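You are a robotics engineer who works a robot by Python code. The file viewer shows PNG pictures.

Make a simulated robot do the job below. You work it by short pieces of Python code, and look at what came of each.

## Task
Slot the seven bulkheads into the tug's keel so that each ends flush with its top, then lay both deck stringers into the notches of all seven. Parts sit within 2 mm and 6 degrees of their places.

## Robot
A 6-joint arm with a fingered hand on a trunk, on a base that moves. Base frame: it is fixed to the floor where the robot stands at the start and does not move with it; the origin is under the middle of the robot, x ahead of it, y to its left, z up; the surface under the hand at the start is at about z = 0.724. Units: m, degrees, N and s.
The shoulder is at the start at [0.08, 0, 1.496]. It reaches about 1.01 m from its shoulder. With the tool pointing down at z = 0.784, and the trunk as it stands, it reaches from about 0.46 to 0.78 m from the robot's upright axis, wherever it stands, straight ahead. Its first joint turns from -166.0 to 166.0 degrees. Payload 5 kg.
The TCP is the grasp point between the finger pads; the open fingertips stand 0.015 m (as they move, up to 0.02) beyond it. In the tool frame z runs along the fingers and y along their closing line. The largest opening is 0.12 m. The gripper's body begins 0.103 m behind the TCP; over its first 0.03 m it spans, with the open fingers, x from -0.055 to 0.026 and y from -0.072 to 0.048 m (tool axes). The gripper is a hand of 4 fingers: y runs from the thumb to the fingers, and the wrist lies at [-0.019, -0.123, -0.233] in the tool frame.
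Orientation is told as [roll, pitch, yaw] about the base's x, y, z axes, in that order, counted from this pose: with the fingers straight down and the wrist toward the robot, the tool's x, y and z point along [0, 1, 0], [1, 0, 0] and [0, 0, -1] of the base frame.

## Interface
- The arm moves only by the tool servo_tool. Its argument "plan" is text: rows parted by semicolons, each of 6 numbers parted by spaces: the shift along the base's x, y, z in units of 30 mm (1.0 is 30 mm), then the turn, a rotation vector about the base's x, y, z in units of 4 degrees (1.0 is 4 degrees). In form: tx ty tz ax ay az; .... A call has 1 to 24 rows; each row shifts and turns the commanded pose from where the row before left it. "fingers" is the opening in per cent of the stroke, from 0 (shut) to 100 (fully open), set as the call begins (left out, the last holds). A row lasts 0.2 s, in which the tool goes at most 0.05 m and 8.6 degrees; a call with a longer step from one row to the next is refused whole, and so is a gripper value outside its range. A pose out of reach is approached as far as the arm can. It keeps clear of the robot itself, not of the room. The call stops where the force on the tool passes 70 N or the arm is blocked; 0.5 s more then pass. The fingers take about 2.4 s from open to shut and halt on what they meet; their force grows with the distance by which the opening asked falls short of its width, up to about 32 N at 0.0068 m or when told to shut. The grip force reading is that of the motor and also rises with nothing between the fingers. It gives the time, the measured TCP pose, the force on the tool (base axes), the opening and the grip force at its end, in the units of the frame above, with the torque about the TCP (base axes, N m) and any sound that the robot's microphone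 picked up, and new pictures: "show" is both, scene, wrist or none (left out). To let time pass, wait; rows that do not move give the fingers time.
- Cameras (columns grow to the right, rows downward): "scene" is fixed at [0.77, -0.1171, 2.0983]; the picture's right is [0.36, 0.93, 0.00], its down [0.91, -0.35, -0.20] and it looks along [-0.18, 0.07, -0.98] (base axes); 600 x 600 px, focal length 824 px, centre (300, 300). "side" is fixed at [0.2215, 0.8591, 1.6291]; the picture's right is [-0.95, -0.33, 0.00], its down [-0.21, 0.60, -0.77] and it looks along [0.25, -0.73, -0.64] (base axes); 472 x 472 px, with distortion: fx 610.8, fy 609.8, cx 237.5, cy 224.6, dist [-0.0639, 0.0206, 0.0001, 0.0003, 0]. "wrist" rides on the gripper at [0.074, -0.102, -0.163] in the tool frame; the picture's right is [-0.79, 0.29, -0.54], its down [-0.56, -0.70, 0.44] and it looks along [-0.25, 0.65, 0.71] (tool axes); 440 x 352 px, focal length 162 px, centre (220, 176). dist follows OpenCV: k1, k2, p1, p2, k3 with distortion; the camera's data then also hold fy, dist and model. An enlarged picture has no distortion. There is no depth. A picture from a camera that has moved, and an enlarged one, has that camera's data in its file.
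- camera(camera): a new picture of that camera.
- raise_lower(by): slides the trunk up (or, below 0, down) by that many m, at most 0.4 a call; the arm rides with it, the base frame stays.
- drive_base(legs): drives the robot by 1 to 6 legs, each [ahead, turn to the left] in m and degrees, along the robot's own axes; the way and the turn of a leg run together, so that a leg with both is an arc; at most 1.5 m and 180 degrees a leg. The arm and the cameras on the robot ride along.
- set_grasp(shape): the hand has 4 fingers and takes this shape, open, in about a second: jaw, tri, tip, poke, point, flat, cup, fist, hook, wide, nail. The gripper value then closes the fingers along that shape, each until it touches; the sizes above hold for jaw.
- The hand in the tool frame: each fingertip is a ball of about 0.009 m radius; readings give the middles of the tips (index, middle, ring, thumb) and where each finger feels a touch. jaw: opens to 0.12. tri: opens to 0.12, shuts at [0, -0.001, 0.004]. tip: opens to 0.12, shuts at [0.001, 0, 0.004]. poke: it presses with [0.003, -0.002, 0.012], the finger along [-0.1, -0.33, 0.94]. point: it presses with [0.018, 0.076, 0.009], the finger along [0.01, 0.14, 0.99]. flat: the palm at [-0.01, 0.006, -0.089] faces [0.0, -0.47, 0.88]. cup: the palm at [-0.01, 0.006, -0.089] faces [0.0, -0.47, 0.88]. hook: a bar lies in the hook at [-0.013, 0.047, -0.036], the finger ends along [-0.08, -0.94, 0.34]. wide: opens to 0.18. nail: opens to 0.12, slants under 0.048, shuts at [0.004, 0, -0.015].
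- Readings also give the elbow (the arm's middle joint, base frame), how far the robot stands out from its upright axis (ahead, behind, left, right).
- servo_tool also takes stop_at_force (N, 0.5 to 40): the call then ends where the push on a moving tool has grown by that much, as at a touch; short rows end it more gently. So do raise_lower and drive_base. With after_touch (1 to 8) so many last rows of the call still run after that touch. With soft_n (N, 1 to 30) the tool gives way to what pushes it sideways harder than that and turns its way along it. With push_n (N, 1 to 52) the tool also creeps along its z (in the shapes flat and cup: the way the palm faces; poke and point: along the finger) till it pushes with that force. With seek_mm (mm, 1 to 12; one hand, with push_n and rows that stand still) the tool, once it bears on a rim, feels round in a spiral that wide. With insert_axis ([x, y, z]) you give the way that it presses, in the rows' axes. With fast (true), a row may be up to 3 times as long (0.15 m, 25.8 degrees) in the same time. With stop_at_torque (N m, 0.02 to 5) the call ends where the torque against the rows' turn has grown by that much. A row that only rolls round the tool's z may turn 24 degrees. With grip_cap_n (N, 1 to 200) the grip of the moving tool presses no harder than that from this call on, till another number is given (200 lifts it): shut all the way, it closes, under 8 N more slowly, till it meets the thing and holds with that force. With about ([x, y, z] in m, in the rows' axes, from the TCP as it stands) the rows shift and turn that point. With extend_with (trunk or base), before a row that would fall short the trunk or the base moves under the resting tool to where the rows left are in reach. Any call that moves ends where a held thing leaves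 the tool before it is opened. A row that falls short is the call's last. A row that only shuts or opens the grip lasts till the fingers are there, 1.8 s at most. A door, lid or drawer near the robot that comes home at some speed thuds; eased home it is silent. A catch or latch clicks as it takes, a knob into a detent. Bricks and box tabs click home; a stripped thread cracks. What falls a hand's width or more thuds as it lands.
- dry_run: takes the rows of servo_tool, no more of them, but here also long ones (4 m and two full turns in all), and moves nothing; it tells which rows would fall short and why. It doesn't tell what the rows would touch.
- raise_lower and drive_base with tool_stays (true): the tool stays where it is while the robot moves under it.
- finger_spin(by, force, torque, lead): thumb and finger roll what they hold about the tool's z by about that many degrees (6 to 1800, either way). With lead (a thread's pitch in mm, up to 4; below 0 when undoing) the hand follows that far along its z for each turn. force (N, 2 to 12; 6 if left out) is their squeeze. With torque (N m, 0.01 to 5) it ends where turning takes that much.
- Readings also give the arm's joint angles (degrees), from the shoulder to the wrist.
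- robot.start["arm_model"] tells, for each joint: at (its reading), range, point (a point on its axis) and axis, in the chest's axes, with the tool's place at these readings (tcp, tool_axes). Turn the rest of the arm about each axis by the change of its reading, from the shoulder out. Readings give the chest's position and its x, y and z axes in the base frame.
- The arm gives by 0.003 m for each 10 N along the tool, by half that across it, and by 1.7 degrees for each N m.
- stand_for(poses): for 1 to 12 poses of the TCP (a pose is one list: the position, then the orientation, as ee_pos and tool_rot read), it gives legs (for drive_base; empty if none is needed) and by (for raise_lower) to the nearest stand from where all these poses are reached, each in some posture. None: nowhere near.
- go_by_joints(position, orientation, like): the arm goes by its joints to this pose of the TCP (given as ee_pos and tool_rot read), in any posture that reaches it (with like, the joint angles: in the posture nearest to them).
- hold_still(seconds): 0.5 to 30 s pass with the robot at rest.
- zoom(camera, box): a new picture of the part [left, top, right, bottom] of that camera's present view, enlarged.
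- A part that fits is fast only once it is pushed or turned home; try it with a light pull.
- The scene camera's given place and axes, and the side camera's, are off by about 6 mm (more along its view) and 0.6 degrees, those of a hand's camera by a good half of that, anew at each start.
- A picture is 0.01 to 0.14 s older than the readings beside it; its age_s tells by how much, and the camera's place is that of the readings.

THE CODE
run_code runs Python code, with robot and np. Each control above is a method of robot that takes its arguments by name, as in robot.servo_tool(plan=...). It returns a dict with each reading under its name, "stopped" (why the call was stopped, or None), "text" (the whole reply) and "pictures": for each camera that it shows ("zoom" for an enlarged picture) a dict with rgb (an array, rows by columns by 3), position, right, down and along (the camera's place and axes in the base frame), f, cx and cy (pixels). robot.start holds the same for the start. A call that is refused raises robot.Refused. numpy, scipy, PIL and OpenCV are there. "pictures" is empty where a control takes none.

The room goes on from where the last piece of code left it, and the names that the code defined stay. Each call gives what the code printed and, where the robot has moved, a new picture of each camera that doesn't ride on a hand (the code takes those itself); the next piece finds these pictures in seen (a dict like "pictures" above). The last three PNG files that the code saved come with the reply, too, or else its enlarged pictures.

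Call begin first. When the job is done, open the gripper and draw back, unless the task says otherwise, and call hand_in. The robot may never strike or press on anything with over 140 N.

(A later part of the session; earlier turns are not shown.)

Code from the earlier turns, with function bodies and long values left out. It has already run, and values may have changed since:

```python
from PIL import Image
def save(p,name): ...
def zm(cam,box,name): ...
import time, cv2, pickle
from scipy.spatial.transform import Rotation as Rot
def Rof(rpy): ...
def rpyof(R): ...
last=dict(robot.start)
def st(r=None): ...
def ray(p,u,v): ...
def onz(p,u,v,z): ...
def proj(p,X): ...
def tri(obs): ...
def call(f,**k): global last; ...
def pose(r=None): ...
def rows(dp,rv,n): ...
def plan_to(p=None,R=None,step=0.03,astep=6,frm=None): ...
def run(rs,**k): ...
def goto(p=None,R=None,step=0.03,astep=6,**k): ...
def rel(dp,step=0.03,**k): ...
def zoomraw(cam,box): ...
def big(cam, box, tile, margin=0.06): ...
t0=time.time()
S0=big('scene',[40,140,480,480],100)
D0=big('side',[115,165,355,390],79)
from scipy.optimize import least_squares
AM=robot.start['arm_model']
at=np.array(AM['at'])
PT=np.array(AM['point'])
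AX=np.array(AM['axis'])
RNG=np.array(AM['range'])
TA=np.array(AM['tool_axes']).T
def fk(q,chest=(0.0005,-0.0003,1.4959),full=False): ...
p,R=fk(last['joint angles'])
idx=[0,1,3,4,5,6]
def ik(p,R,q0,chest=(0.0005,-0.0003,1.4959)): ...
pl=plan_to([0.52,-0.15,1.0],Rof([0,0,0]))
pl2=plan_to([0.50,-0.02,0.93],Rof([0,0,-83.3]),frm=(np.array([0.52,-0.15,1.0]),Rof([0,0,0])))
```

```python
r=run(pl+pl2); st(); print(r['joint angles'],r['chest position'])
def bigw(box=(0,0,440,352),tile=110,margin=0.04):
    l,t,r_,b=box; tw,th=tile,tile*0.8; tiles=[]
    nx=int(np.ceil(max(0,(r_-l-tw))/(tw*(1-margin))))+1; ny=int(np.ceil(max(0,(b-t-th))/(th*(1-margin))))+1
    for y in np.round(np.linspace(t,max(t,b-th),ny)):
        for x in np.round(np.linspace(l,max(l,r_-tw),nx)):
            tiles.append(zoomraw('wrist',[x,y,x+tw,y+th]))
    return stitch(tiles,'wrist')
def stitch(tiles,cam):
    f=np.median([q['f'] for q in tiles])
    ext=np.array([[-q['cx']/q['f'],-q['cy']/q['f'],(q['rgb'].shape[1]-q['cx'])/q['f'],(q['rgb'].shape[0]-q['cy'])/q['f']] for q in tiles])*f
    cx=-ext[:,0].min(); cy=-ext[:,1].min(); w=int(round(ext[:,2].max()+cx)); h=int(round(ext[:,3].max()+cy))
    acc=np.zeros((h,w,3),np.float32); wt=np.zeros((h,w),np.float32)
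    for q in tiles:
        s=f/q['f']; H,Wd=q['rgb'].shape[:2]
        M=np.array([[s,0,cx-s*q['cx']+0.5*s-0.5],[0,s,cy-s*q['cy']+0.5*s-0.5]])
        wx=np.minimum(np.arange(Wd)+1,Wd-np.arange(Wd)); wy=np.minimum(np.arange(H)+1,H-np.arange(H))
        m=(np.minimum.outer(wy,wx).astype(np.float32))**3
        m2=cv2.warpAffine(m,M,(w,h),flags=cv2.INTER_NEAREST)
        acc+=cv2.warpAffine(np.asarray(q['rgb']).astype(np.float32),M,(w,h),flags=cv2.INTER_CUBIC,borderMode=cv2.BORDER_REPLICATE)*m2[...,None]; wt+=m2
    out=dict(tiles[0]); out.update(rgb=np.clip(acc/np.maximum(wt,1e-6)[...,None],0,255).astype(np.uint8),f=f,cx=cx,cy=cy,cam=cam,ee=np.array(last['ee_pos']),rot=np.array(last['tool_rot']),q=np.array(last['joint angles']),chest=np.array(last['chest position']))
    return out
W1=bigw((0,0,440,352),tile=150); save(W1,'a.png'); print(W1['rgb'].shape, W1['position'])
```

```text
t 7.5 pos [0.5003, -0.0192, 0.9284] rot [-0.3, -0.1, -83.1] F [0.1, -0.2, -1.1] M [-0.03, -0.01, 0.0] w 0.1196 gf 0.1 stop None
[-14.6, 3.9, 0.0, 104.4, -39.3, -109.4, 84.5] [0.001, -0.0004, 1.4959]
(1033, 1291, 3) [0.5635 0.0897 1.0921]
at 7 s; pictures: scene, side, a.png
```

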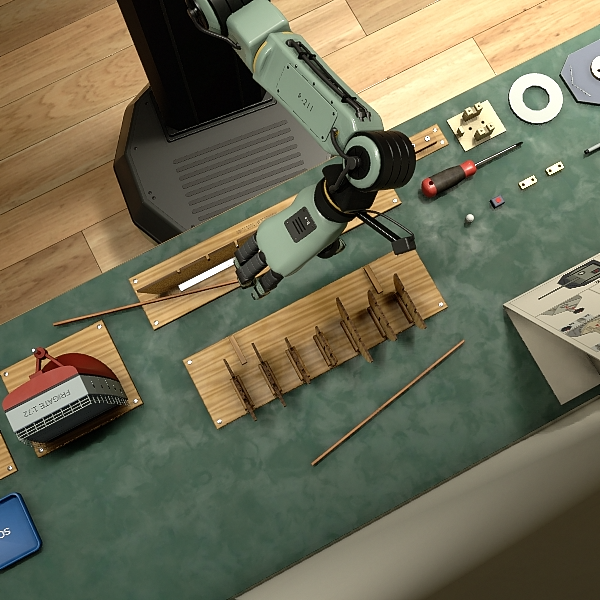

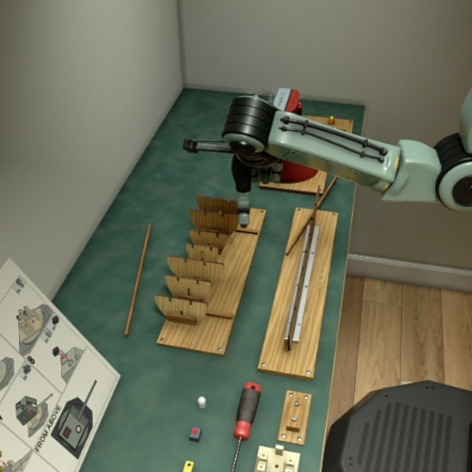

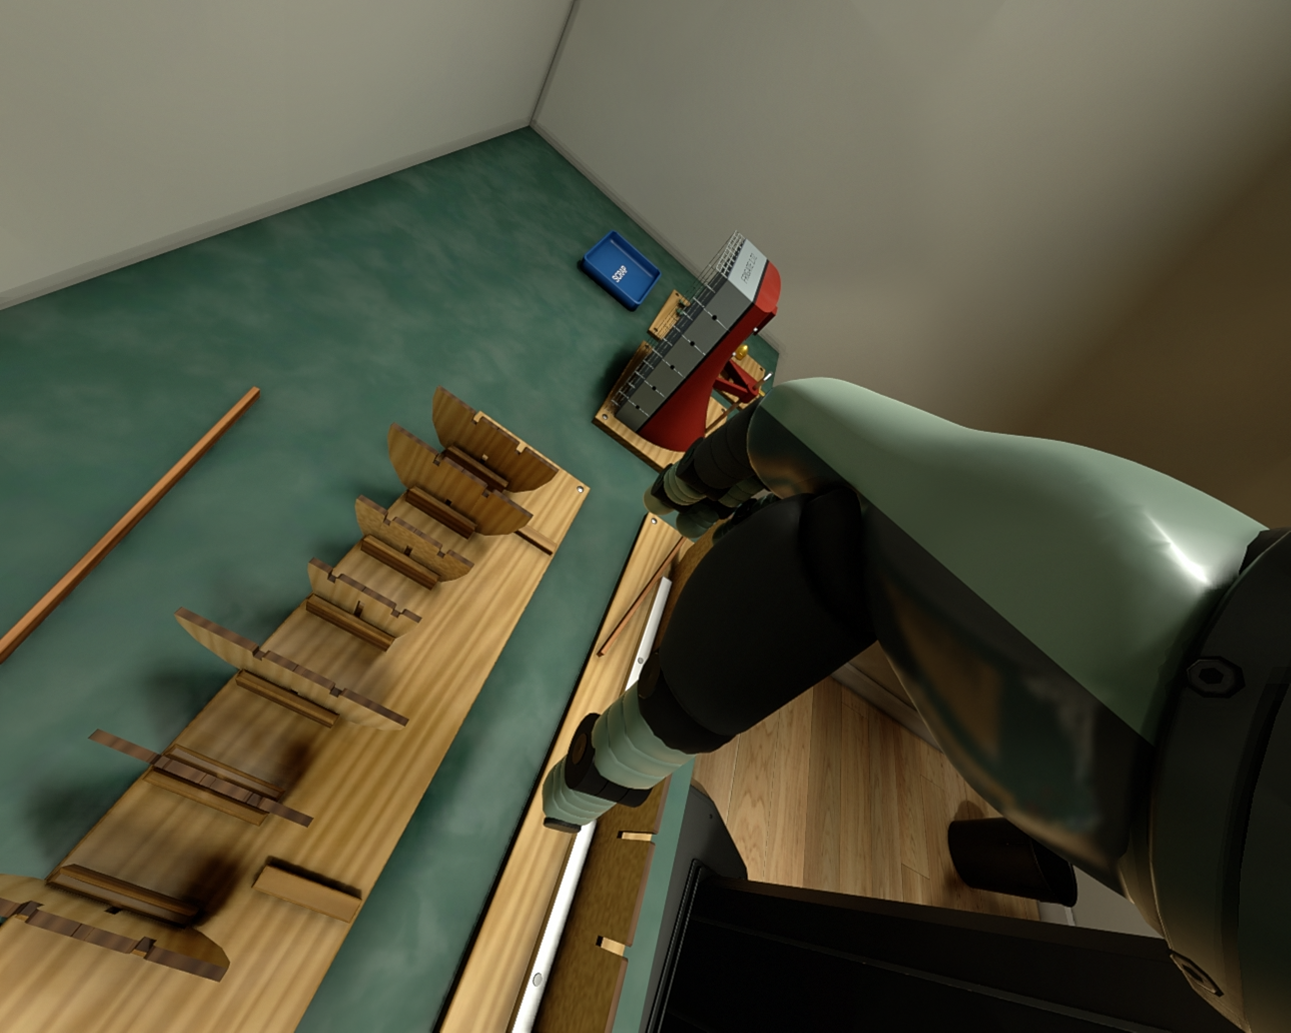

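```python
def screw(p,uv,rad,dbg=None):
    # refine centre of a grey screw head on yellow wood
    u,v=uv; h=int(rad*2.2); x0=int(round(u))-h; y0=int(round(v))-h
    im=p['rgb']
    if x0<0 or y0<0 or x0+2*h>im.shape[1] or y0+2*h>im.shape[0]: return None
    c=im[y0:y0+2*h,x0:x0+2*h].astype(np.float32)
    k=4; c=cv2.resize(c,None,fx=k,fy=k,interpolation=cv2.INTER_CUBIC)
    s=(c[...,0]-c[...,2])/(c[...,0]+c[...,2]+10)
    yy,xx=np.mgrid[:c.shape[0],:c.shape[1]]; rr=np.hypot(xx-(u-x0)*k,yy-(v-y0)*k)
    wood=np.percentile(s[rr<rad*k*1.8],70)
    m=((s<wood*0.55)&(rr<rad*k*2.0)).astype(np.uint8)
    m=cv2.morphologyEx(m,cv2.MORPH_CLOSE,np.ones((5,5)))
    cs,_=cv2.findContours(m,cv2.RETR_EXTERNAL,cv2.CHAIN_APPROX_NONE)
    best=None
    for cn in cs:
        if len(cn)<20: continue
        M=cv2.moments(cv2.convexHull(cn)); 
        if M['m00']<0.15*np.pi*(rad*k)**2: continue
        cc=np.array([M['m10'],M['m01']])/M['m00']; d=np.hypot(*(cc-np.array([u-x0,v-y0])*k))
        if best is None or d<best[0]: best=(d,cc,cn)
    if best is None: return None
    if dbg is not None:
        o=np.clip(c,0,255).astype(np.uint8).copy(); cv2.drawContours(o,[cv2.convexHull(best[2])],-1,(255,0,0),max(1,o.shape[0]//100)); dbg.append(cv2.resize(o,(100,100),interpolation=cv2.INTER_AREA))
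    return (best[1]+0.5)/k+[x0,y0]
def montage(ims,n,name):
    h=max(i.shape[0] for i in ims); w=max(i.shape[1] for i in ims)
    R_=int(np.ceil(len(ims)/n)); o=np.zeros((R_*h,n*w,3),np.uint8)
    for i,m in enumerate(ims): o[i//n*h:i//n*h+m.shape[0],i%n*w:i%n*w+m.shape[1]]=m
    Image.fromarray(o).save(name)
sS=dict(A=(1648,105),B=(1761,301),C=(576,907),D=(472,699),E=(1830,539),F=(1990,818),G=(890,1398),H=(742,1103),I=(293,926),J=(473,1297))
sD=dict(A=(1158,1238),B=(888,1190),C=(1100,267),D=(1307,294),E=(628,1100),F=(285,1041),H=(879,278),J=(887,110))
dbg=[]; OBS=[]
for k,uv in sS.items():
    c=screw(S0,np.array(uv)*2640/2184,13,dbg); OBS.append((S0,k,c))
for k,uv in sD.items():
    c=screw(D0,np.array(uv),11,dbg); OBS.append((D0,k,c))
montage(dbg,10,'a.png')
PTS={}
for k in sS:
    o=[(p,c[0],c[1]) for p,kk,c in OBS if kk==k and c is not None]
    if len(o)==2: X,e=tri(o); PTS[k]=X; print(k,X.round(4),np.round(e,4))
    else: PTS[k]=onz(*o[0],0.734)
```

```text
A [0.3237 0.188  0.7321] [0.005 0.005]
B [0.4049 0.1974 0.7319] [0.0048 0.0048]
C [ 0.4579 -0.2591  0.7338] [0.0053 0.0053]
D [ 0.3769 -0.2684  0.7343] [0.0056 0.0056]
E [0.4923 0.1876 0.7278] [0.0045 0.0045]
F [0.6033 0.2005 0.7277] [0.0042 0.0042]
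H [ 0.5407 -0.2296  0.7296] [0.005 0.005]
J [ 0.5698 -0.3342  0.734 ] [0.005 0.005]
at 7 s; pictures: a.png
```

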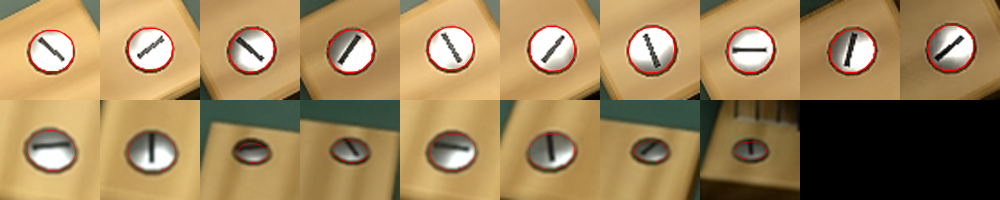

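```python
def screw(p,uv,rad,dbg=None,srch=2.2):
    u,v=uv; h=int(rad*srch)+2; x0=int(round(u))-h; y0=int(round(v))-h
    im=p['rgb']
    if x0<0 or y0<0 or x0+2*h>im.shape[1] or y0+2*h>im.shape[0]: return None
    c=im[y0:y0+2*h,x0:x0+2*h].astype(np.float32)
    k=4; c=cv2.resize(c,None,fx=k,fy=k,interpolation=cv2.INTER_CUBIC)
    s=(c[...,0]-c[...,2])
    yy,xx=np.mgrid[:c.shape[0],:c.shape[1]]; rr=np.hypot(xx-(u-x0)*k,yy-(v-y0)*k)
    wood=np.percentile(s[rr<rad*k*srch],75)
    if wood<20: return None
    m=(s<wood*0.55).astype(np.uint8)
    cs,_=cv2.findContours(m,cv2.RETR_LIST,cv2.CHAIN_APPROX_NONE)
    best=None
    for cn in cs:
        if len(cn)<20: continue
        M=cv2.moments(cv2.convexHull(cn)); 
        if not 0.2*np.pi*(rad*k)**2<M['m00']<2.2*np.pi*(rad*k)**2 or cv2.contourArea(cn)<0.85*M['m00']: continue
        if cn.min()<=0 or cn.max()>=c.shape[0]-1: continue
        cc=np.array([M['m10'],M['m01']])/M['m00']; d=np.hypot(*(cc-np.array([u-x0,v-y0])*k))
        if best is None or d<best[0]: best=(d,cc,cn)
    if best is None: return None
    if dbg is not None:
        o=np.clip(c,0,255).astype(np.uint8).copy(); cv2.drawContours(o,[cv2.convexHull(best[2])],-1,(255,0,0),max(1,o.shape[0]//100)); dbg.append(cv2.resize(o,(80,80),interpolation=cv2.INTER_AREA))
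    return (best[1]+0.5)/k+[x0,y0]
dbg=[]; OBS=[]
for k,uv in sS.items(): OBS.append((S0,k,screw(S0,np.array(uv)*2640/2184,13,dbg)))
for k,uv in sD.items(): OBS.append((D0,k,screw(D0,np.array(uv),11,dbg)))
def meta(p,cam):
    p=dict(p); p.update(cam=cam,ee=np.array(last['ee_pos']),rot=np.array(last['tool_rot']),q=np.array(last['joint angles']),chest=np.array(last['chest position'])); return p
def wz(X,w=73,base=None):
    base=base or robot.camera(camera='wrist')['pictures']['wrist']
    if (np.array(X)-base['position'])@base['along']<0.02: return None
    u,v=proj(base,X)
    if not(4<u<436 and 4<v<348): return None
    h=w*0.8; l=np.clip(round(u-w/2),0,440-w); t=np.clip(round(v-h/2),0,352-h)
    return meta(zoomraw('wrist',[l,t,l+w,t+h]),'wrist')
VIEW=0
def survey(dbg):
    global VIEW
    VIEW+=1
    base=robot.camera(camera='wrist')['pictures']['wrist']; got=[]
    for k,X in PTS.items():
        p=wz(X,75,base)
        if p is None: continue
        p['view']=VIEW
        z=(X-p['position'])@p['along']; d=np.linalg.norm(X-p['position']); rad=0.0037*p['f']/z
        c=screw(p,proj(p,X),rad,dbg,srch=4.0)
        if c is not None: OBS.append((p,k,c)); got.append((k,(c-proj(p,X)).round(0).tolist()))
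    print(VIEW,last['ee_pos'],last['tool_rot'],got)
survey(dbg)
for P,y in (([0.50,0.10,0.90],-83.3),([0.40,0.10,0.88],-83.3),([0.40,-0.14,0.88],-83.3),([0.56,-0.16,0.88],-83.3)):
    q,e=ik(np.array(P),Rof([0,0,y]),last['joint angles']); print(q.round(0),round(e,3))
    if e>0.01: continue
    goto(P,[0,0,y]); survey(dbg)
montage(dbg,12,'a.png')
```

```text
1 [0.5003, -0.0192, 0.9284] [-0.3, -0.1, -83.1] [('C', [-11.0, -3.0]), ('H', [-11.0, -2.0]), ('J', [-11.0, -2.0])]
[ -30.    9.    0.   93.  -37. -113.  101.] 0.0
2 [0.4992, 0.1008, 0.9019] [-0.1, 0.0, -83.5] [('A', [-9.0, 2.0]), ('B', [-11.0, 3.0]), ('E', [-14.0, 3.0]), ('F', [-20.0, 2.0]), ('H', [-10.0, -2.0]), ('J', [-10.0, -2.0])]
[ -38.   -4.    0.  105.  -35. -115.  109.] 0.037
[  4. -13.   0. 113. -36. -92.  75.] 0.0
3 [0.3998, -0.1408, 0.8798] [0.2, 0.3, -83.2] [('C', [-8.0, -5.0]), ('D', [-8.0, -5.0]), ('G', [6.0, 10.0]), ('H', [-9.0, -5.0]), ('I', [3.0, 0.0]), ('J', [-9.0, -5.0])]
[  5.  10.   0.  89. -36. -90.  75.] 0.0
4 [0.5611, -0.1626, 0.879] [0.0, 0.1, -83.3] [('G', [0.0, 6.0]), ('H', [-10.0, -4.0]), ('J', [-10.0, -4.0])]
at 13 s; pictures: scene, side, a.png
```

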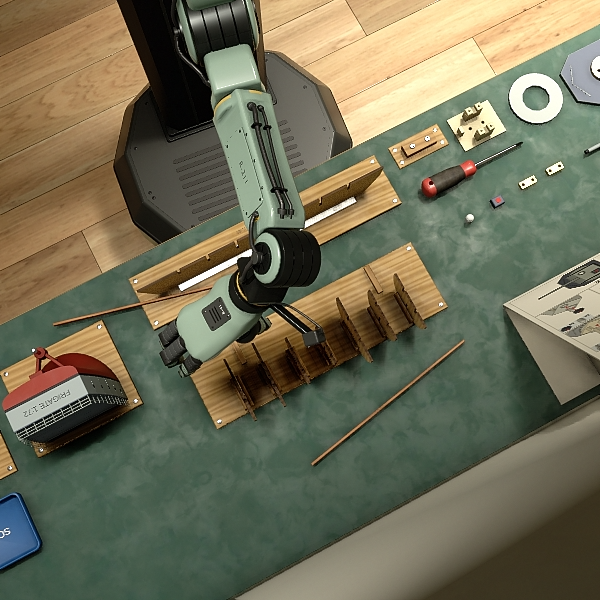

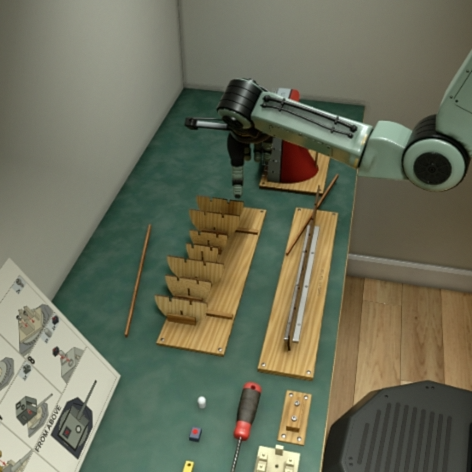

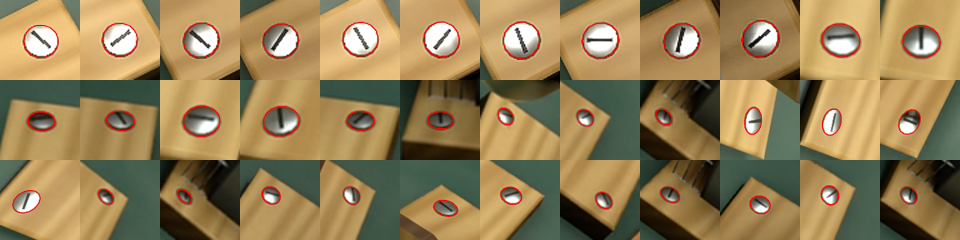

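```python
CMD=[np.array([0.56,-0.16,0.88]),Rof([0,0,-83.3])]; LOG=[]
def goto(p=None,R=None,step=0.03,astep=6,pad=0,**k):
    if R is not None and np.shape(R)==(3,): R=Rof(R)
    rs=plan_to(p,R,step,astep,frm=tuple(CMD))+['0 0 0 0 0 0']*pad
    r=run(rs,**k)
    if r['stopped']:
        CMD[0]=np.array(r['ee_pos']); 
        if R is not None: CMD[1]=Rof(r['tool_rot'])
    else:
        if p is not None: CMD[0]=np.array(p,float)
        if R is not None: CMD[1]=R
    e=np.array(r['ee_pos'])-CMD[0]; er=Rot.from_matrix(Rof(r['tool_rot'])@CMD[1].T).as_rotvec(degrees=True)
    LOG.append((CMD[0].copy(),e,er))
    if np.linalg.norm(e)>0.005: print('!! off by',e.round(4),er.round(1))
    return r
def rel(dp,**k): return goto(CMD[0]+np.array(dp),**k)
VC={}
dbg=[]
for P,rp in (([0.56,0.0,0.88],[0,0,-83.3]),([0.56,0.14,0.88],[0,0,-83.3]),([0.45,0.14,0.87],[0,0,-83.3]),([0.44,0.0,0.87],[0,0,-83.3]),([0.46,-0.1,0.9],[0,0,-50]),([0.46,0.08,0.92],[0,0,-20]),([0.44,0.1,0.92],[0,0,6]),([0.50,-0.15,0.92],[0,0,6]),([0.50,0.0,0.92],[0,0,45]),([0.55,0.08,0.88],[0,0,80]),([0.44,0.08,0.88],[0,0,80])):
    q,e=ik(np.array(P),Rof(rp),last['joint angles'])
    if e>0.01: print('skip',P,q.round(0)); continue
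    goto(P,rp,pad=1); survey(dbg); VC[VIEW]=(CMD[0].copy(),CMD[1].copy())
    print('   ',(LOG[-1][1]*1000).round(1),LOG[-1][2].round(2), ((fk(last['joint angles'],np.array(last['chest position']))[0]-CMD[0])*1000).round(1))
montage(dbg,14,'a.png')
```

```text
5 [0.561, -0.0013, 0.881] [0.1, 0.1, -83.3] [('J', [-12.0, -5.0])]
    [ 1.  -1.3  1. ] [ 0.11 -0.09 -0.  ] [ 1.7 -0.6  1.2]
6 [0.5604, 0.1366, 0.8781] [0.1, 0.1, -83.3] [('A', [-8.0, 2.0]), ('B', [-10.0, 3.0]), ('F', [-18.0, 5.0]), ('H', [-11.0, -2.0]), ('J', [-12.0, -2.0])]
    [ 0.4 -3.4 -1.9] [ 0.11 -0.09 -0.  ] [ 1.  -3.5 -0.6]
7 [0.4512, 0.1382, 0.8683] [0.1, 0.1, -83.3] [('A', [-14.0, 2.0]), ('B', [-17.0, 3.0]), ('C', [-13.0, -1.0]), ('E', [-21.0, 2.0]), ('F', [-30.0, 0.0]), ('H', [-13.0, -2.0]), ('I', [-6.0, 3.0]), ('J', [-13.0, -2.0])]
    [ 1.2 -1.8 -1.7] [ 0.11 -0.09 -0.  ] [ 2.2 -2.1 -1.6]
8 [0.4424, 0.0021, 0.8687] [0.1, 0.2, -83.3] [('C', [-11.0, -3.0]), ('H', [-12.0, -3.0]), ('I', [-3.0, 1.0]), ('J', [-12.0, -3.0])]
    [ 2.4  2.1 -1.3] [ 0.21 -0.08 -0.  ] [ 2.3  2.  -0.9]
9 [0.4621, -0.0994, 0.9021] [0.2, -0.2, -50.2] [('G', [-7.0, 5.0]), ('H', [-11.0, -9.0])]
    [2.1 0.6 2.1] [-0.03 -0.28 -0.2 ] [1.5 0.5 0.6]
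10 [0.4595, 0.0783, 0.9189] [-0.3, -0.2, -20.0] [('A', [-12.0, 0.0]), ('B', [-11.0, -2.0]), ('C', [-7.0, -5.0]), ('D', [-7.0, -6.0]), ('E', [-10.0, -3.0]), ('F', [-9.0, -5.0]), ('I', [-2.0, 5.0])]
    [-0.5 -1.7 -1.1] [-0.35 -0.09 -0.  ] [-1.  -1.7 -1.2]
!! off by [ 0.0122 -0.0107  0.0004] [ -0.1  -0.1 -12.6]
11 [0.4522, 0.0893, 0.9204] [-0.1, -0.1, -6.6] [('A', [-14.0, -0.0]), ('B', [-11.0, -2.0]), ('C', [-8.0, -5.0]), ('D', [-8.0, -6.0]), ('E', [-9.0, -3.0]), ('F', [-8.0, -4.0]), ('H', [-7.0, -4.0]), ('J', [-8.0, -4.0])]
    [ 12.2 -10.7   0.4] [ -0.1  -0.1 -12.6] [ 11.4 -11.1  -0.9]
!! off by [-0.0484  0.2371 -0.0006] [ -0.   -0.1 -12.7]
12 [0.4516, 0.0871, 0.9194] [0.0, -0.1, -6.7] [('A', [-12.0, 2.0]), ('B', [-10.0, -1.0]), ('C', [-4.0, -4.0]), ('D', [-5.0, -4.0]), ('E', [-7.0, -3.0]), ('F', [-6.0, -4.0]), ('H', [-4.0, -3.0]), ('J', [-4.0, -3.0])]
    [-48.4 237.1  -0.6] [ -0.   -0.1 -12.7] [-48.8 236.6  -1.4]
!! off by [-0.048   0.2364  0.    ] [  0.1  -0.3 -13. ]
13 [0.452, 0.2364, 0.92] [-0.1, -0.3, 32.0] [('A', [-6.0, -10.0]), ('B', [-5.0, -9.0]), ('E', [-5.0, -8.0]), ('F', [-4.0, -7.0])]
    [-48.  236.4   0. ] [  0.11  -0.3  -13.  ] [-48.4 236.4  -0.4]
!! off by [-0.0497  0.2358 -0.0025] [  0.    0.1 -13.1]
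14 [0.5003, 0.3158, 0.8775] [0.1, 0.0, 66.9] [('B', [-11.0, 4.0]), ('E', [-6.0, 2.0]), ('F', [-3.0, -1.0])]
    [-49.7 235.8  -2.5] [  0.03   0.1  -13.1 ] [-50.4 237.   -2.1]
!! off by [-0.0486  0.2377 -0.0029] [  0.1  -0.  -13.2]
15 [0.3914, 0.3177, 0.8771] [0.0, -0.1, 66.8] [('A', [-12.0, -1.0]), ('B', [-8.0, -2.0]), ('E', [-6.0, -3.0]), ('F', [-5.0, -4.0])]
    [-48.6 237.7  -2.9] [  0.1   -0.03 -13.2 ] [-49.8 238.2  -3.1]
at 30 s; pictures: scene, side, a.png
```

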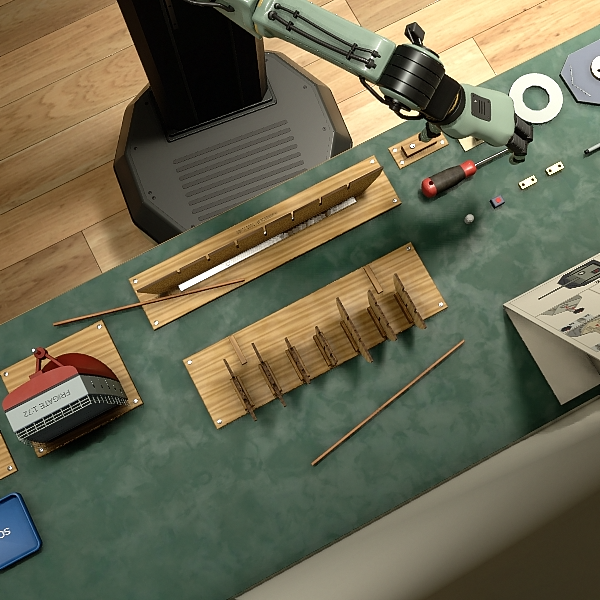

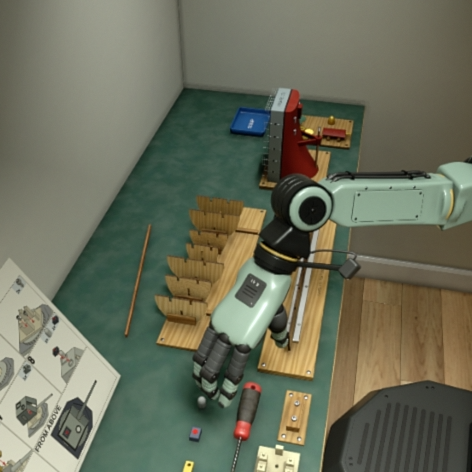

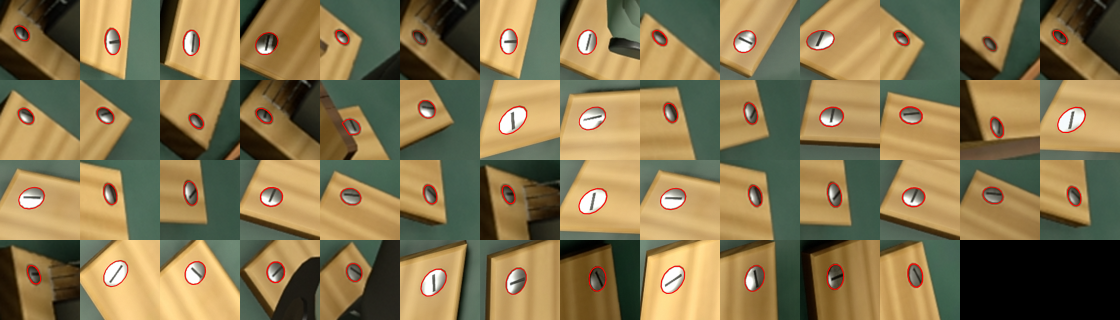

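```python
class Halt(Exception): pass
def sync(): CMD[0]=np.array(last['ee_pos']); CMD[1]=Rof(last['tool_rot'])
sync()
def goto(p=None,R=None,step=0.03,astep=6,pad=0,check=True,tol=0.006,**k):
    if R is not None and np.shape(R)==(3,): R=Rof(R)
    rs=plan_to(p,R,step,astep,frm=tuple(CMD))
    if check:
        n=min(len(rs),12); dp=np.zeros(3) if p is None else np.array(p)-CMD[0]; rv=np.zeros(3) if R is None else Rot.from_matrix(R@CMD[1].T).as_rotvec(degrees=True)
        t=robot.dry_run(plan='; '.join(rows(dp,rv,n)))['text']
        if 'every row is in reach' not in t: raise Halt(t)
    r=run(rs+['0 0 0 0 0 0']*pad,**k)
    if r['stopped']: sync(); return r
    if p is not None: CMD[0]=np.array(p,float)
    if R is not None: CMD[1]=R
    e=np.array(r['ee_pos'])-CMD[0]; er=Rot.from_matrix(Rof(r['tool_rot'])@CMD[1].T).as_rotvec(degrees=True)
    LOG.append((CMD[0].copy(),e,er))
    if np.linalg.norm(e)>tol or np.linalg.norm(er)>2.5:
        sync(); raise Halt('off by %s %s\n%s'%(e.round(4),er.round(1),r['text']))
    return r
def camRt(p):
    Rm=np.array([p['right'],p['down'],p['along']]).T; u,_,vt=np.linalg.svd(Rm); return u@vt,np.array(p['position'],float)
def corr(Rc,t,x): return Rc@Rot.from_rotvec(np.radians(x[3:6])).as_matrix(), t+Rc@x[:3]/1000
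def pj(p,Rc,t,X):
    Y=(np.asarray(X)-t)@Rc; return np.stack([p['cx']+p['f']*Y[...,0]/Y[...,2],p['cy']+p['f']*Y[...,1]/Y[...,2]],-1)
names=sorted(PTS); 
def bundle(sp=0.7,sr=0.12):
    views=sorted({p['view'] for p,k,c in OBS if p['cam']=='wrist'})
    def unpack(x):
        return x[:6],x[6:12],x[12:18],x[18:18+3*len(names)].reshape(-1,3),x[18+3*len(names):].reshape(-1,6)
    pre=[(p,names.index(k),c,*camRt(p)) for p,k,c in OBS if c is not None]
    def res(x):
        xs,xd,xw,P,V=unpack(x); out=[]
        for p,i,c,Rc,t in pre:
            if p['cam']=='scene': Rc,t=corr(Rc,t,xs); s=0.6
            elif p['cam']=='side': Rc,t=corr(Rc,t,xd); s=0.8
            else:
                Rc,t=corr(Rc,t,xw); v=V[views.index(p['view'])]; dR=Rot.from_rotvec(np.radians(v[3:])).as_matrix()
                Rc=dR@Rc; t=p['ee']+dR@(t-p['ee'])+v[:3]/1000; s=0.7
            out.append((pj(p,Rc,t,P[i]/1000)-c)/s)
        out=np.concatenate(out)
        pr=np.r_[xs/[6,6,10,.6,.6,.6],xd/[6,6,10,.6,.6,.6],xw/[3,3,5,.35,.35,.35],(V/[sp,sp,sp,sr,sr,sr]).ravel()]
        fl=[(P[a,2]-P[b,2])/0.1 for a,b in((0,1),(0,2),(0,3),(4,5),(4,6),(4,7),(8,9))]
        return np.r_[out,pr,fl]
    x0=np.r_[np.zeros(18),np.array([PTS[k] for k in names]).ravel()*1000,np.zeros(6*len(views))]
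    s=least_squares(res,x0,loss='soft_l1')
    xs,xd,xw,P,V=unpack(s.x); r=res(s.x)[:2*len(pre)].reshape(-1,2)
    cov=np.linalg.inv(s.jac.T@s.jac); sd=np.sqrt(np.diag(cov))
    print('rms',r.std(),'max',np.abs(r).max()); print('scene',xs.round(2),'side',xd.round(2),'\nwrist',xw.round(2),sd[12:18].round(2))
    for k,X,e in zip(names,P,sd[18:].reshape(-1,3)): print(k,X.round(1),e.round(2))
    for v,x in zip(views,V): print(v,x.round(2))
    return xs,xd,xw,P/1000,dict(zip(views,V))
XS,XD,XW,PP,VV=bundle()
```

```text
rms 0.14008346139686842 max 0.48301472463655115
scene [ 2.23  4.24 -7.51  0.23 -0.21 -0.05] side [ 1.51  1.83 -0.06  0.02 -0.32  0.22] 
wrist [1.22 0.63 0.76 0.02 0.22 0.1 ] [1.88 1.53 2.45 0.09 0.08 0.1 ]
A [324.2 188.5 731.3] [0.44 0.41 3.5 ]
B [405.7 198.1 731.3] [0.39 0.37 3.49]
C [ 459.8 -261.   731.3] [0.91 0.86 3.5 ]
D [ 378.3 -270.6  731.3] [0.92 0.9  3.5 ]
E [493.5 188.3 727.4] [0.42 0.41 3.5 ]
F [604.8 201.4 727.4] [0.57 0.57 3.5 ]
G [ 654.2 -217.9  727.4] [0.99 0.89 3.5 ]
H [ 542.9 -231.   727.4] [0.89 0.82 3.5 ]
I [ 431.3 -353.1  731.4] [1.1  1.07 3.52]
J [ 572.4 -336.5  731.4] [1.12 1.06 3.52]
1 [ 0.04 -0.19  0.25 -0.06 -0.02 -0.01]
2 [ 0.19  0.15  0.14  0.   -0.03  0.03]
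3 [ 0.65  0.23 -0.72  0.06 -0.    0.03]
4 [ 0.89  0.15  0.    0.01 -0.05  0.  ]
5 [-0.43  0.02  0.03 -0.    0.03 -0.07]
6 [ 0.26 -0.49  0.4  -0.04 -0.03 -0.07]
7 [-0.81 -0.58  0.38 -0.08  0.04  0.  ]
8 [-0.12 -0.14  0.01  0.    0.01 -0.03]
9 [-1.88 -0.25 -0.09 -0.02  0.07 -0.08]
10 [-0.08  0.5  -0.09  0.01  0.04  0.  ]
11 [-0.22  0.17  0.39 -0.02 -0.03  0.02]
12 [ 0.18  0.6  -0.6   0.05  0.02  0.05]
13 [-1.07 -0.81  0.1  -0.06  0.06  0.05]
14 [ 0.41  0.59 -0.32  0.06 -0.01  0.  ]
15 [ 0.7  -0.1  -0.12 -0.   -0.    0.03]
at 30 s; pictures: none, as the robot has not moved
```

```python
def fix(p,cam=None):
    cam=cam or p['cam']
    if p.get('fixed'): return p
    Rc,t=corr(*camRt(p),{'scene':XS,'side':XD,'wrist':XW}[cam])
    q=dict(p); q.update(position=t,right=Rc[:,0],down=Rc[:,1],along=Rc[:,2],fixed=True,cam=cam); return q
S=fix(S0); D=fix(D0)
PTS=dict(zip(names,PP))
KO=PP[:4].mean(0); ky=(PP[0]+PP[1]-PP[2]-PP[3]); ky[2]=0; ky/=np.linalg.norm(ky); kx=np.array([ky[1],-ky[0],0]); ez=np.array([0,0,1.])
KO[2]=0
print('keel yaw',np.degrees(np.arctan2(kx[1],kx[0])),KO, np.linalg.norm(PP[0]-PP[3]),np.linalg.norm(PP[0]-PP[1]))
ry=(PP[4]+PP[5]-PP[6]-PP[7]); print('rack yaw',np.degrees(np.arctan2(-ry[0],ry[1])),np.linalg.norm(PP[4]-PP[7]),np.linalg.norm(PP[4]-PP[5]))
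KR=np.array([kx,ky,ez]).T
def K(a,b,z): return KO+KR@np.array([a,b,z])/1000     # keel frame in mm -> base
def toK(X): return (np.asarray(X)-KO)@KR*1000
print([toK(x).round(1).tolist() for x in PP])
def rect(p,org,eu,ev,ur,vr,s=6,grid=10,lab=True,gain=1.0):
    # picture of the plane org+u*eu+v*ev (keel frame, mm), v upward
    us=ur[0]+(np.arange(int((ur[1]-ur[0])*s))+.5)/s; vs=vr[1]-(np.arange(int((vr[1]-vr[0])*s))+.5)/s
    U,V=np.meshgrid(us,vs); Pk=np.array(org,float)+U[...,None]*np.array(eu,float)+V[...,None]*np.array(ev,float)
    uv=proj(p,KO+Pk@KR.T/1000)-0.5
    im=cv2.remap(np.asarray(p['rgb']),uv[...,0].astype(np.float32),uv[...,1].astype(np.float32),cv2.INTER_CUBIC)
    if gain!=1: im=np.clip(255*(im/255.)**(1/gain),0,255).astype(np.uint8)
    if grid:
        for u in np.arange(np.ceil(ur[0]/grid)*grid,ur[1],grid):
            x=int((u-ur[0])*s)
            for v in np.arange(np.ceil(vr[0]/grid)*grid,vr[1],grid):
                y=int((vr[1]-v)*s); cv2.drawMarker(im,(x,y),(0,255,255),cv2.MARKER_CROSS,5,1)
            if lab: cv2.putText(im,'%g'%u,(x-10,10),0,0.33,(255,255,255),1)
        if lab:
            for v in np.arange(np.ceil(vr[0]/grid)*grid,vr[1],grid): cv2.putText(im,'%g'%v,(0,int((vr[1]-v)*s)+4),0,0.33,(255,255,255),1)
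    return im
k=2640/2184
for n,a,b in (('keel -y end +x',(484,754),(1214,120.5)),('keel -y end -x',(480,747),(1224,121)),('keel +y end +x',(1705,136),(1035,1018)),('keel +y end -x',(1701,128.5),(1048.5,1019)),
   ('b1 -x',(913,1088),(771,216)),('b1 +x',(1069,1389),(490,182)),('b7 -x',(1763,662),(553,820)),('b7 +x',(1915,931),(242,773)),('b4 -x',(1372,924),(619,489))):
    X,e=tri([(S,a[0]*k,a[1]*k),(D,*b)]); print(n,toK(X).round(1),(np.array(e)*1000).round(2))
```

```text
keel yaw 6.715964097203595 [ 0.39202235 -0.03623715  0.        ] 0.4623521919022424 0.08206252388980514
rack yaw 6.7158213119648735 0.4222775758349873 0.11207453463196247
[[-41.0, 231.2, 731.3], [41.0, 231.2, 731.3], [41.0, -231.1, 731.3], [-41.0, -231.2, 731.3], [127.0, 211.2, 727.4], [239.1, 211.1, 727.4], [239.1, -211.1, 727.4], [127.1, -211.1, 727.4], [2.0, -319.3, 731.4], [144.1, -319.3, 731.4]]
keel -y end +x [   1.4 -229.5  811. ] [0.49 0.49]
keel -y end -x [  -1.8 -229.8  810.9] [0.05 0.05]
keel +y end +x [  1.3 222.  811. ] [0.19 0.19]
keel +y end -x [ -2.1 222.  811.1] [0.33 0.33]
b1 -x [ 160.  -156.3  794.5] [0.32 0.32]
b1 +x [ 269.4 -155.7  794.2] [0.11 0.11]
b7 -x [163.9 155.9 788.5] [0.3 0.3]
b7 +x [266.1 156.  787.7] [0.07 0.07]
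b4 -x [1.809e+02 2.000e-01 7.889e+02] [0.44 0.44]
at 30 s; pictures: none, as the robot has not moved
```

```python
im1=rect(S,[2,0,0],[0,1,0],[0,0,1],(-180,0),(750,820),s=7,gain=1.5)
im2=rect(S,[2,0,0],[0,1,0],[0,0,1],(-20,180),(750,820),s=7,gain=1.5)
montage([im1,im2],1,'a.png')
ims=[rect(D,[215,-156+52*i+2,0],[1,0,0],[0,0,1],(-65,65),(730,805),s=5,gain=1.2) for i in range(7)]
montage(ims,2,'b.png')
```

```text
at 30 s; pictures: a.png, b.png
```

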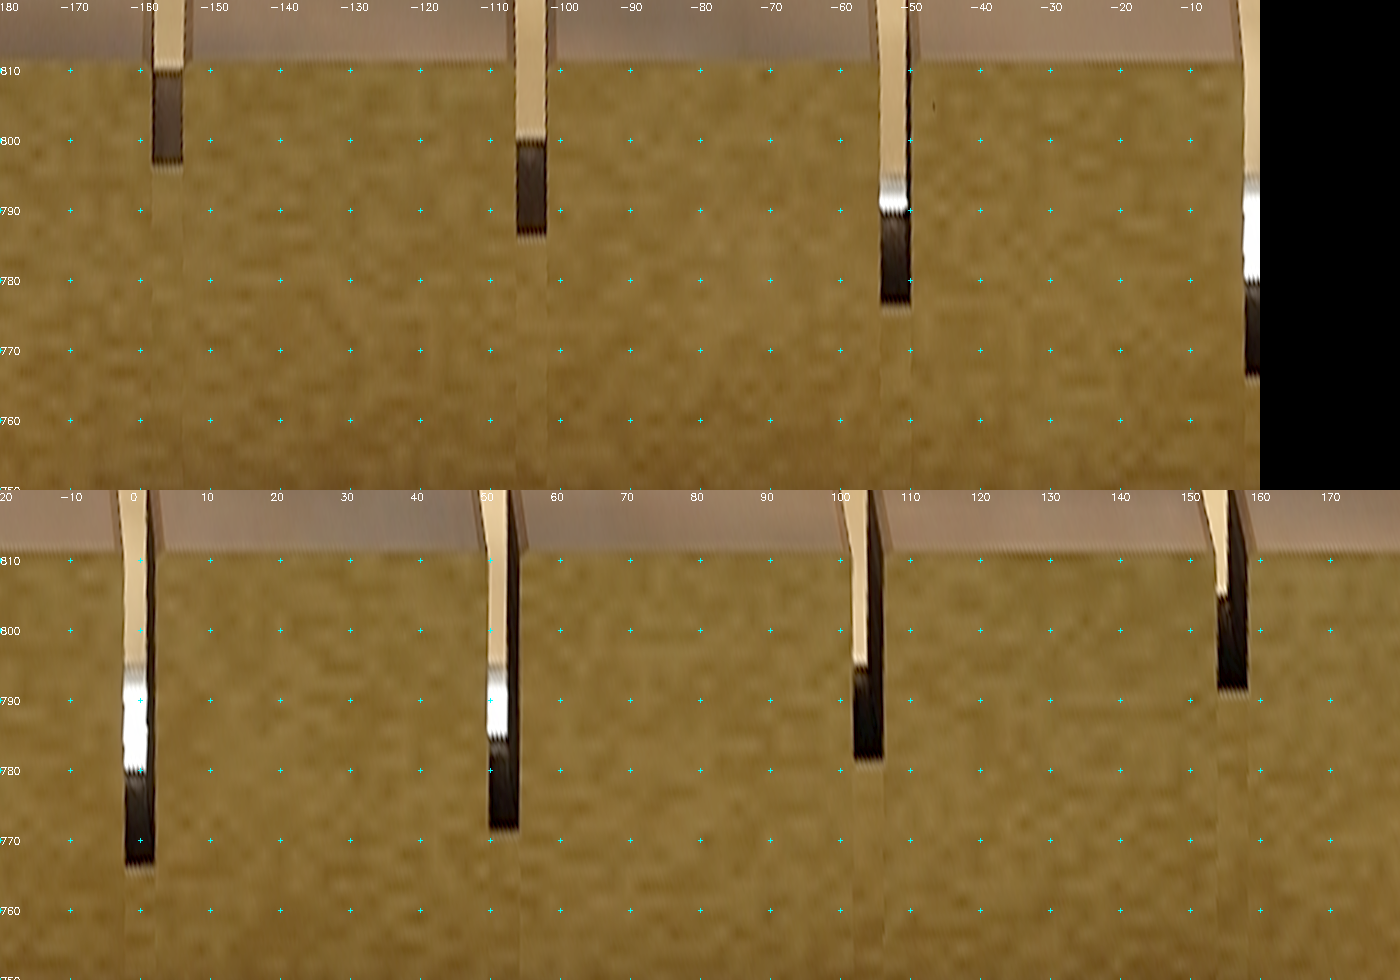

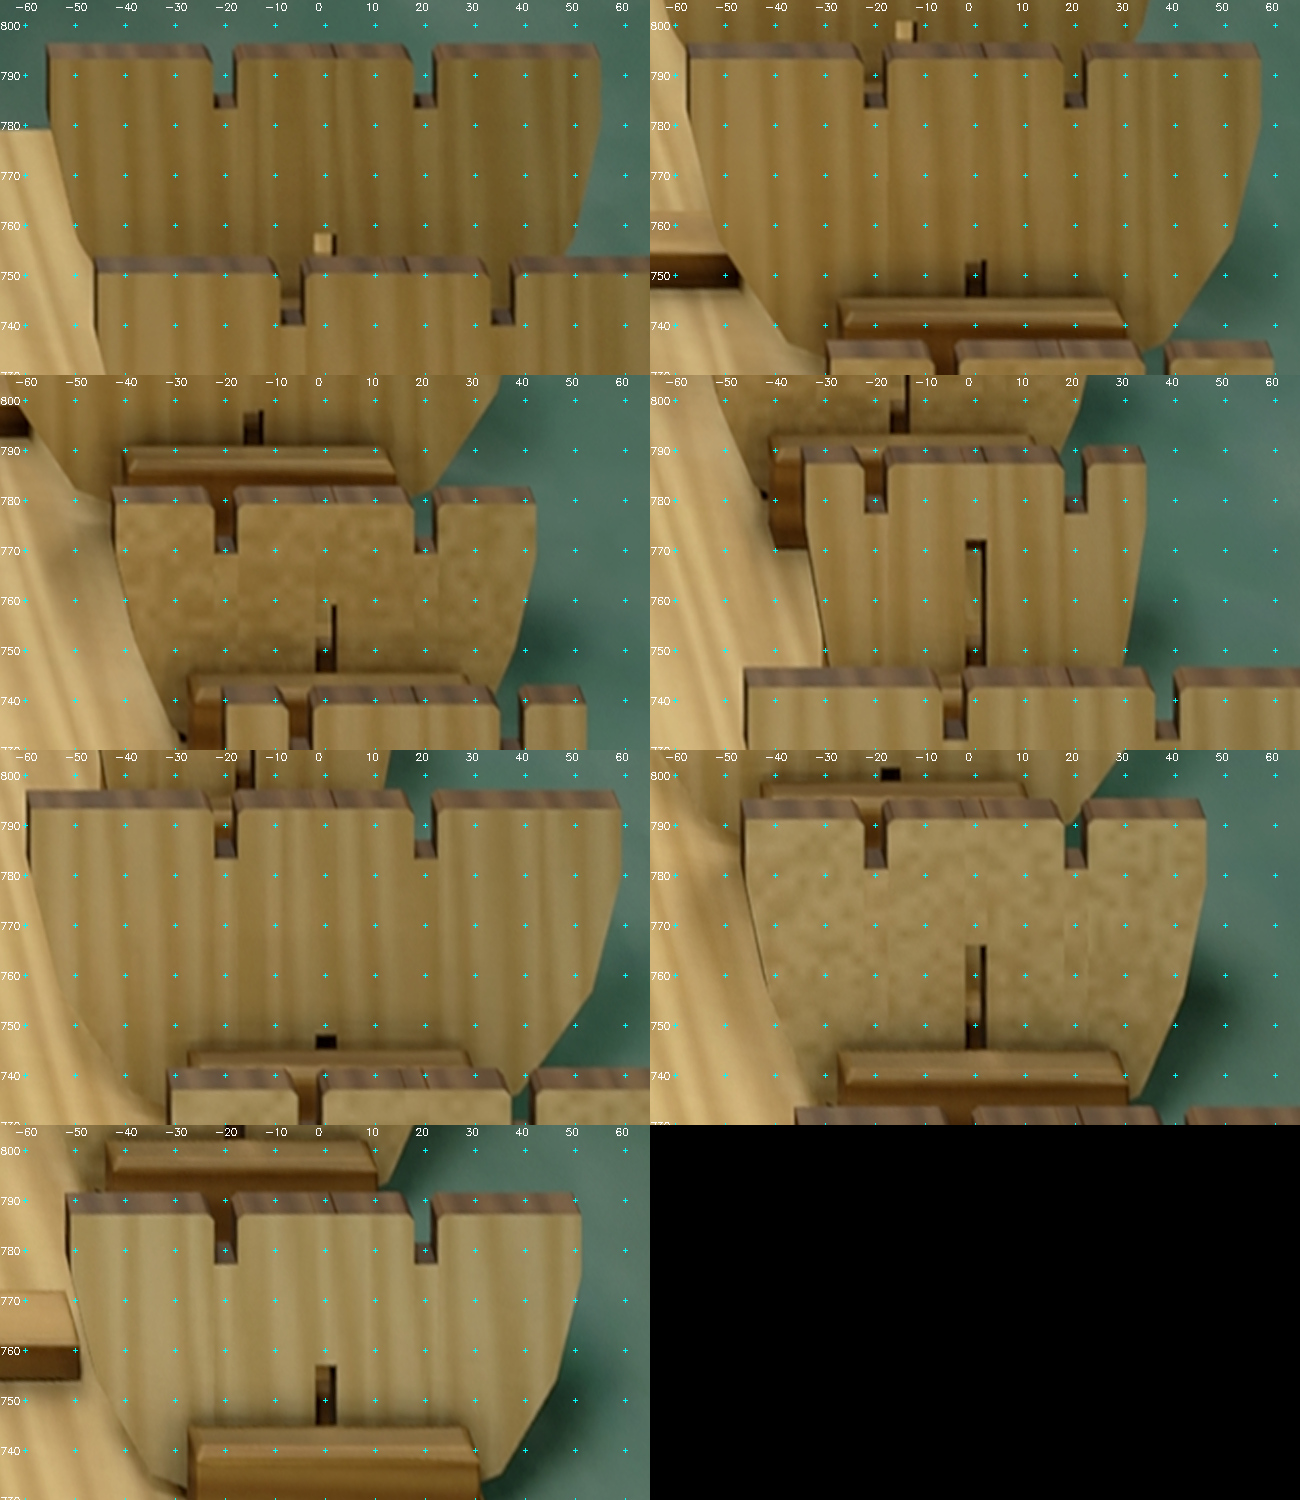

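```python
SLOT={0:-52,1:52,2:156,3:-156,4:0,5:-104,6:104}
BTOP={0:793.4,1:793.4,2:779.4,3:787.4,4:793.4,5:791.4,6:787.4}
BDEP={0:35,1:40,2:20,3:15,4:45,5:25,6:30}; BHW={0:55,1:57,2:42.3,3:34,4:59,5:46,6:51}
goto([0.45,0.28,0.92],[0,0,60]); goto([0.54,0.18,0.92],[0,0,-18]); st()
def fz(cam,X,half):
    base={'scene':seen['scene'],'side':seen['side']}[cam]
    b=fix(base,cam); u,v=proj(b,X); W=600 if cam=='scene' else 472
    l=int(np.clip(round(u-half),0,W-2*half)); t=int(np.clip(round(v-half),0,W-2*half))
    return fix(meta(zoomraw(cam,[l,t,l+2*half,t+2*half]),cam))
def grip(pct,n=2,**k): return call(robot.servo_tool,plan='; '.join(['0 0 0 0 0 0']*n),fingers=pct,**k)
ims=[]
for sh in ('jaw','tri','tip','nail'):
    call(robot.set_grasp,shape=sh)
    for pc in (25,15,4):
        r=grip(pc,8); print(sh,pc,r['grip_width'],r['gripper_force'],(np.array(r['fingertips'])*1000).round(1).tolist())
        if pc==15: ims.append(fz('side',CMD[0]+[0,0,0.03],55)['rgb'])
montage(ims,2,'a.png')
```

```text
t 34.0 pos [0.5394, 0.1796, 0.9217] rot [0.1, 0.2, -17.9] F [-0.2, 0.4, 0.3] M [-0.04, 0.02, -0.01] w 0.1197 gf 0.0 stop None
jaw 25 0.0291 0.1 [[8.4, 24.6, 4.9], [-13.6, 24.7, 5.8], [-35.9, 23.7, -0.9], [0.1, -25.3, 3.5]]
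jaw 15 0.0173 0.1 [[7.6, 17.2, 5.3], [-14.0, 17.5, 4.9], [-34.6, 19.2, 0.4], [0.4, -18.7, 3.9]]
jaw 4 0.0038 0.1 [[6.9, 10.3, 4.9], [-14.4, 12.0, 5.1], [-35.2, 11.9, 0.6], [-0.2, -12.7, 4.2]]
tri 25 0.03 0.1 [[12.1, 23.7, 4.7], [-11.8, 23.1, 5.0], [-32.8, -7.6, -65.3], [0.5, -24.5, 2.2]]
tri 15 0.0182 0.1 [[11.1, 18.2, 4.8], [-12.3, 18.4, 3.3], [-32.8, -7.6, -65.3], [0.3, -19.5, 3.1]]
tri 4 0.0054 0.0 [[11.0, 10.9, 4.9], [-12.5, 10.7, 3.9], [-33.4, -8.1, -65.1], [-0.3, -11.6, 2.4]]
tip 25 0.0275 0.0 [[1.4, 23.2, 4.7], [-12.0, -5.2, -54.8], [-33.4, -8.1, -65.1], [-0.4, -25.6, 3.8]]
tip 15 0.0174 0.1 [[2.7, 18.4, 4.2], [-11.0, -4.8, -55.3], [-33.4, -8.1, -65.1], [0.5, -19.4, 4.2]]
tip 4 0.0056 0.1 [[1.7, 11.7, 5.1], [-10.8, -5.4, -54.7], [-33.3, -8.3, -66.4], [0.2, -12.4, 3.9]]
nail 25 0.0302 0.1 [[3.1, 23.8, -15.1], [-10.8, -4.9, -54.4], [-33.1, -8.1, -64.8], [2.9, -25.2, -17.6]]
nail 15 0.0192 0.1 [[4.0, 19.0, -15.6], [-11.8, -4.3, -55.3], [-32.8, -9.5, -64.8], [3.2, -18.6, -16.1]]
nail 4 0.006 0.0 [[4.6, 11.5, -15.3], [-10.7, -4.2, -55.8], [-32.8, -9.5, -64.8], [2.9, -12.8, -16.8]]
at 71 s; pictures: scene, side, a.png
```

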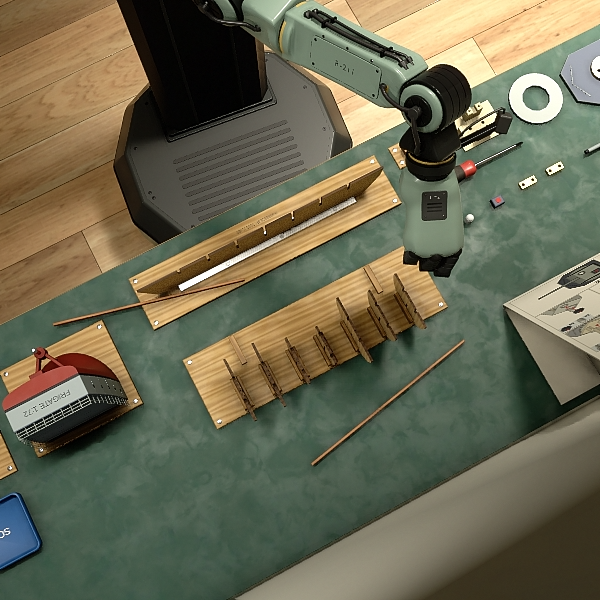

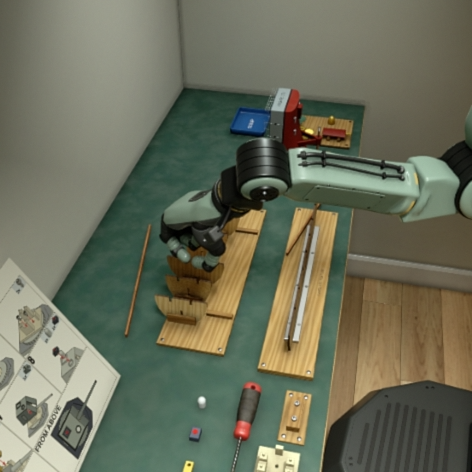

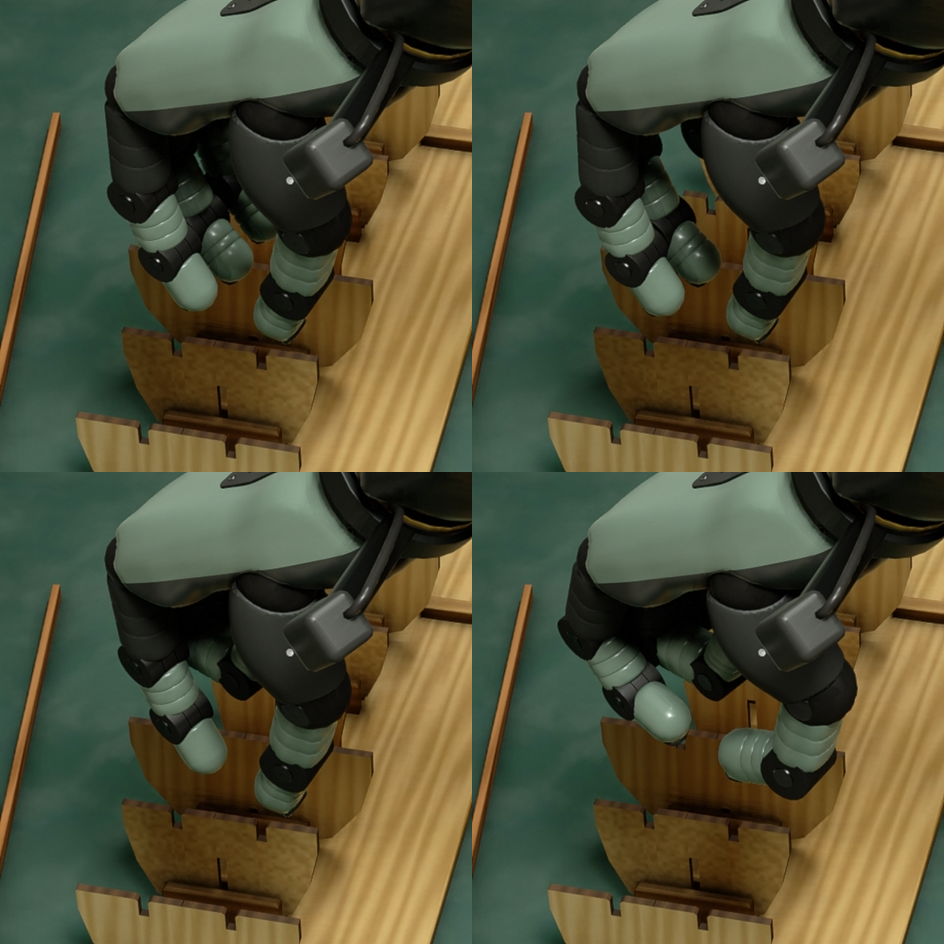

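```python
def crop(p,uv,h,k=6,gain=1.2):
    x0=int(round(uv[0]))-h; y0=int(round(uv[1]))-h
    im=cv2.resize(np.ascontiguousarray(p['rgb'][y0:y0+2*h,x0:x0+2*h]),None,fx=k,fy=k,interpolation=cv2.INTER_CUBIC)
    im=np.clip(255*(im/255.)**(1/gain),0,255).astype(np.uint8)
    for x in range((x0+9)//10*10,x0+2*h,10):
        cv2.putText(im,str(x),((x-x0)*k-12,10),0,0.33,(255,255,255),1)
        for y in range((y0+9)//10*10,y0+2*h,10): cv2.drawMarker(im,((x-x0)*k,(y-y0)*k),(0,255,255),cv2.MARKER_CROSS,5,1)
    for y in range((y0+9)//10*10,y0+2*h,10): cv2.putText(im,str(y),(0,(y-y0)*k+4),0,0.33,(255,255,255),1)
    return im
k=2640/2184
ims=[crop(S,np.array(u)*k,25) for u in((1012,693),(70,917),(2103,998),(1352,1610))]+[crop(D,u,25) for u in((1029,530),(1326,66),(70,1018),(212,364))]
montage(ims,4,'a.png')
```

```text
at 71 s; pictures: a.png
```

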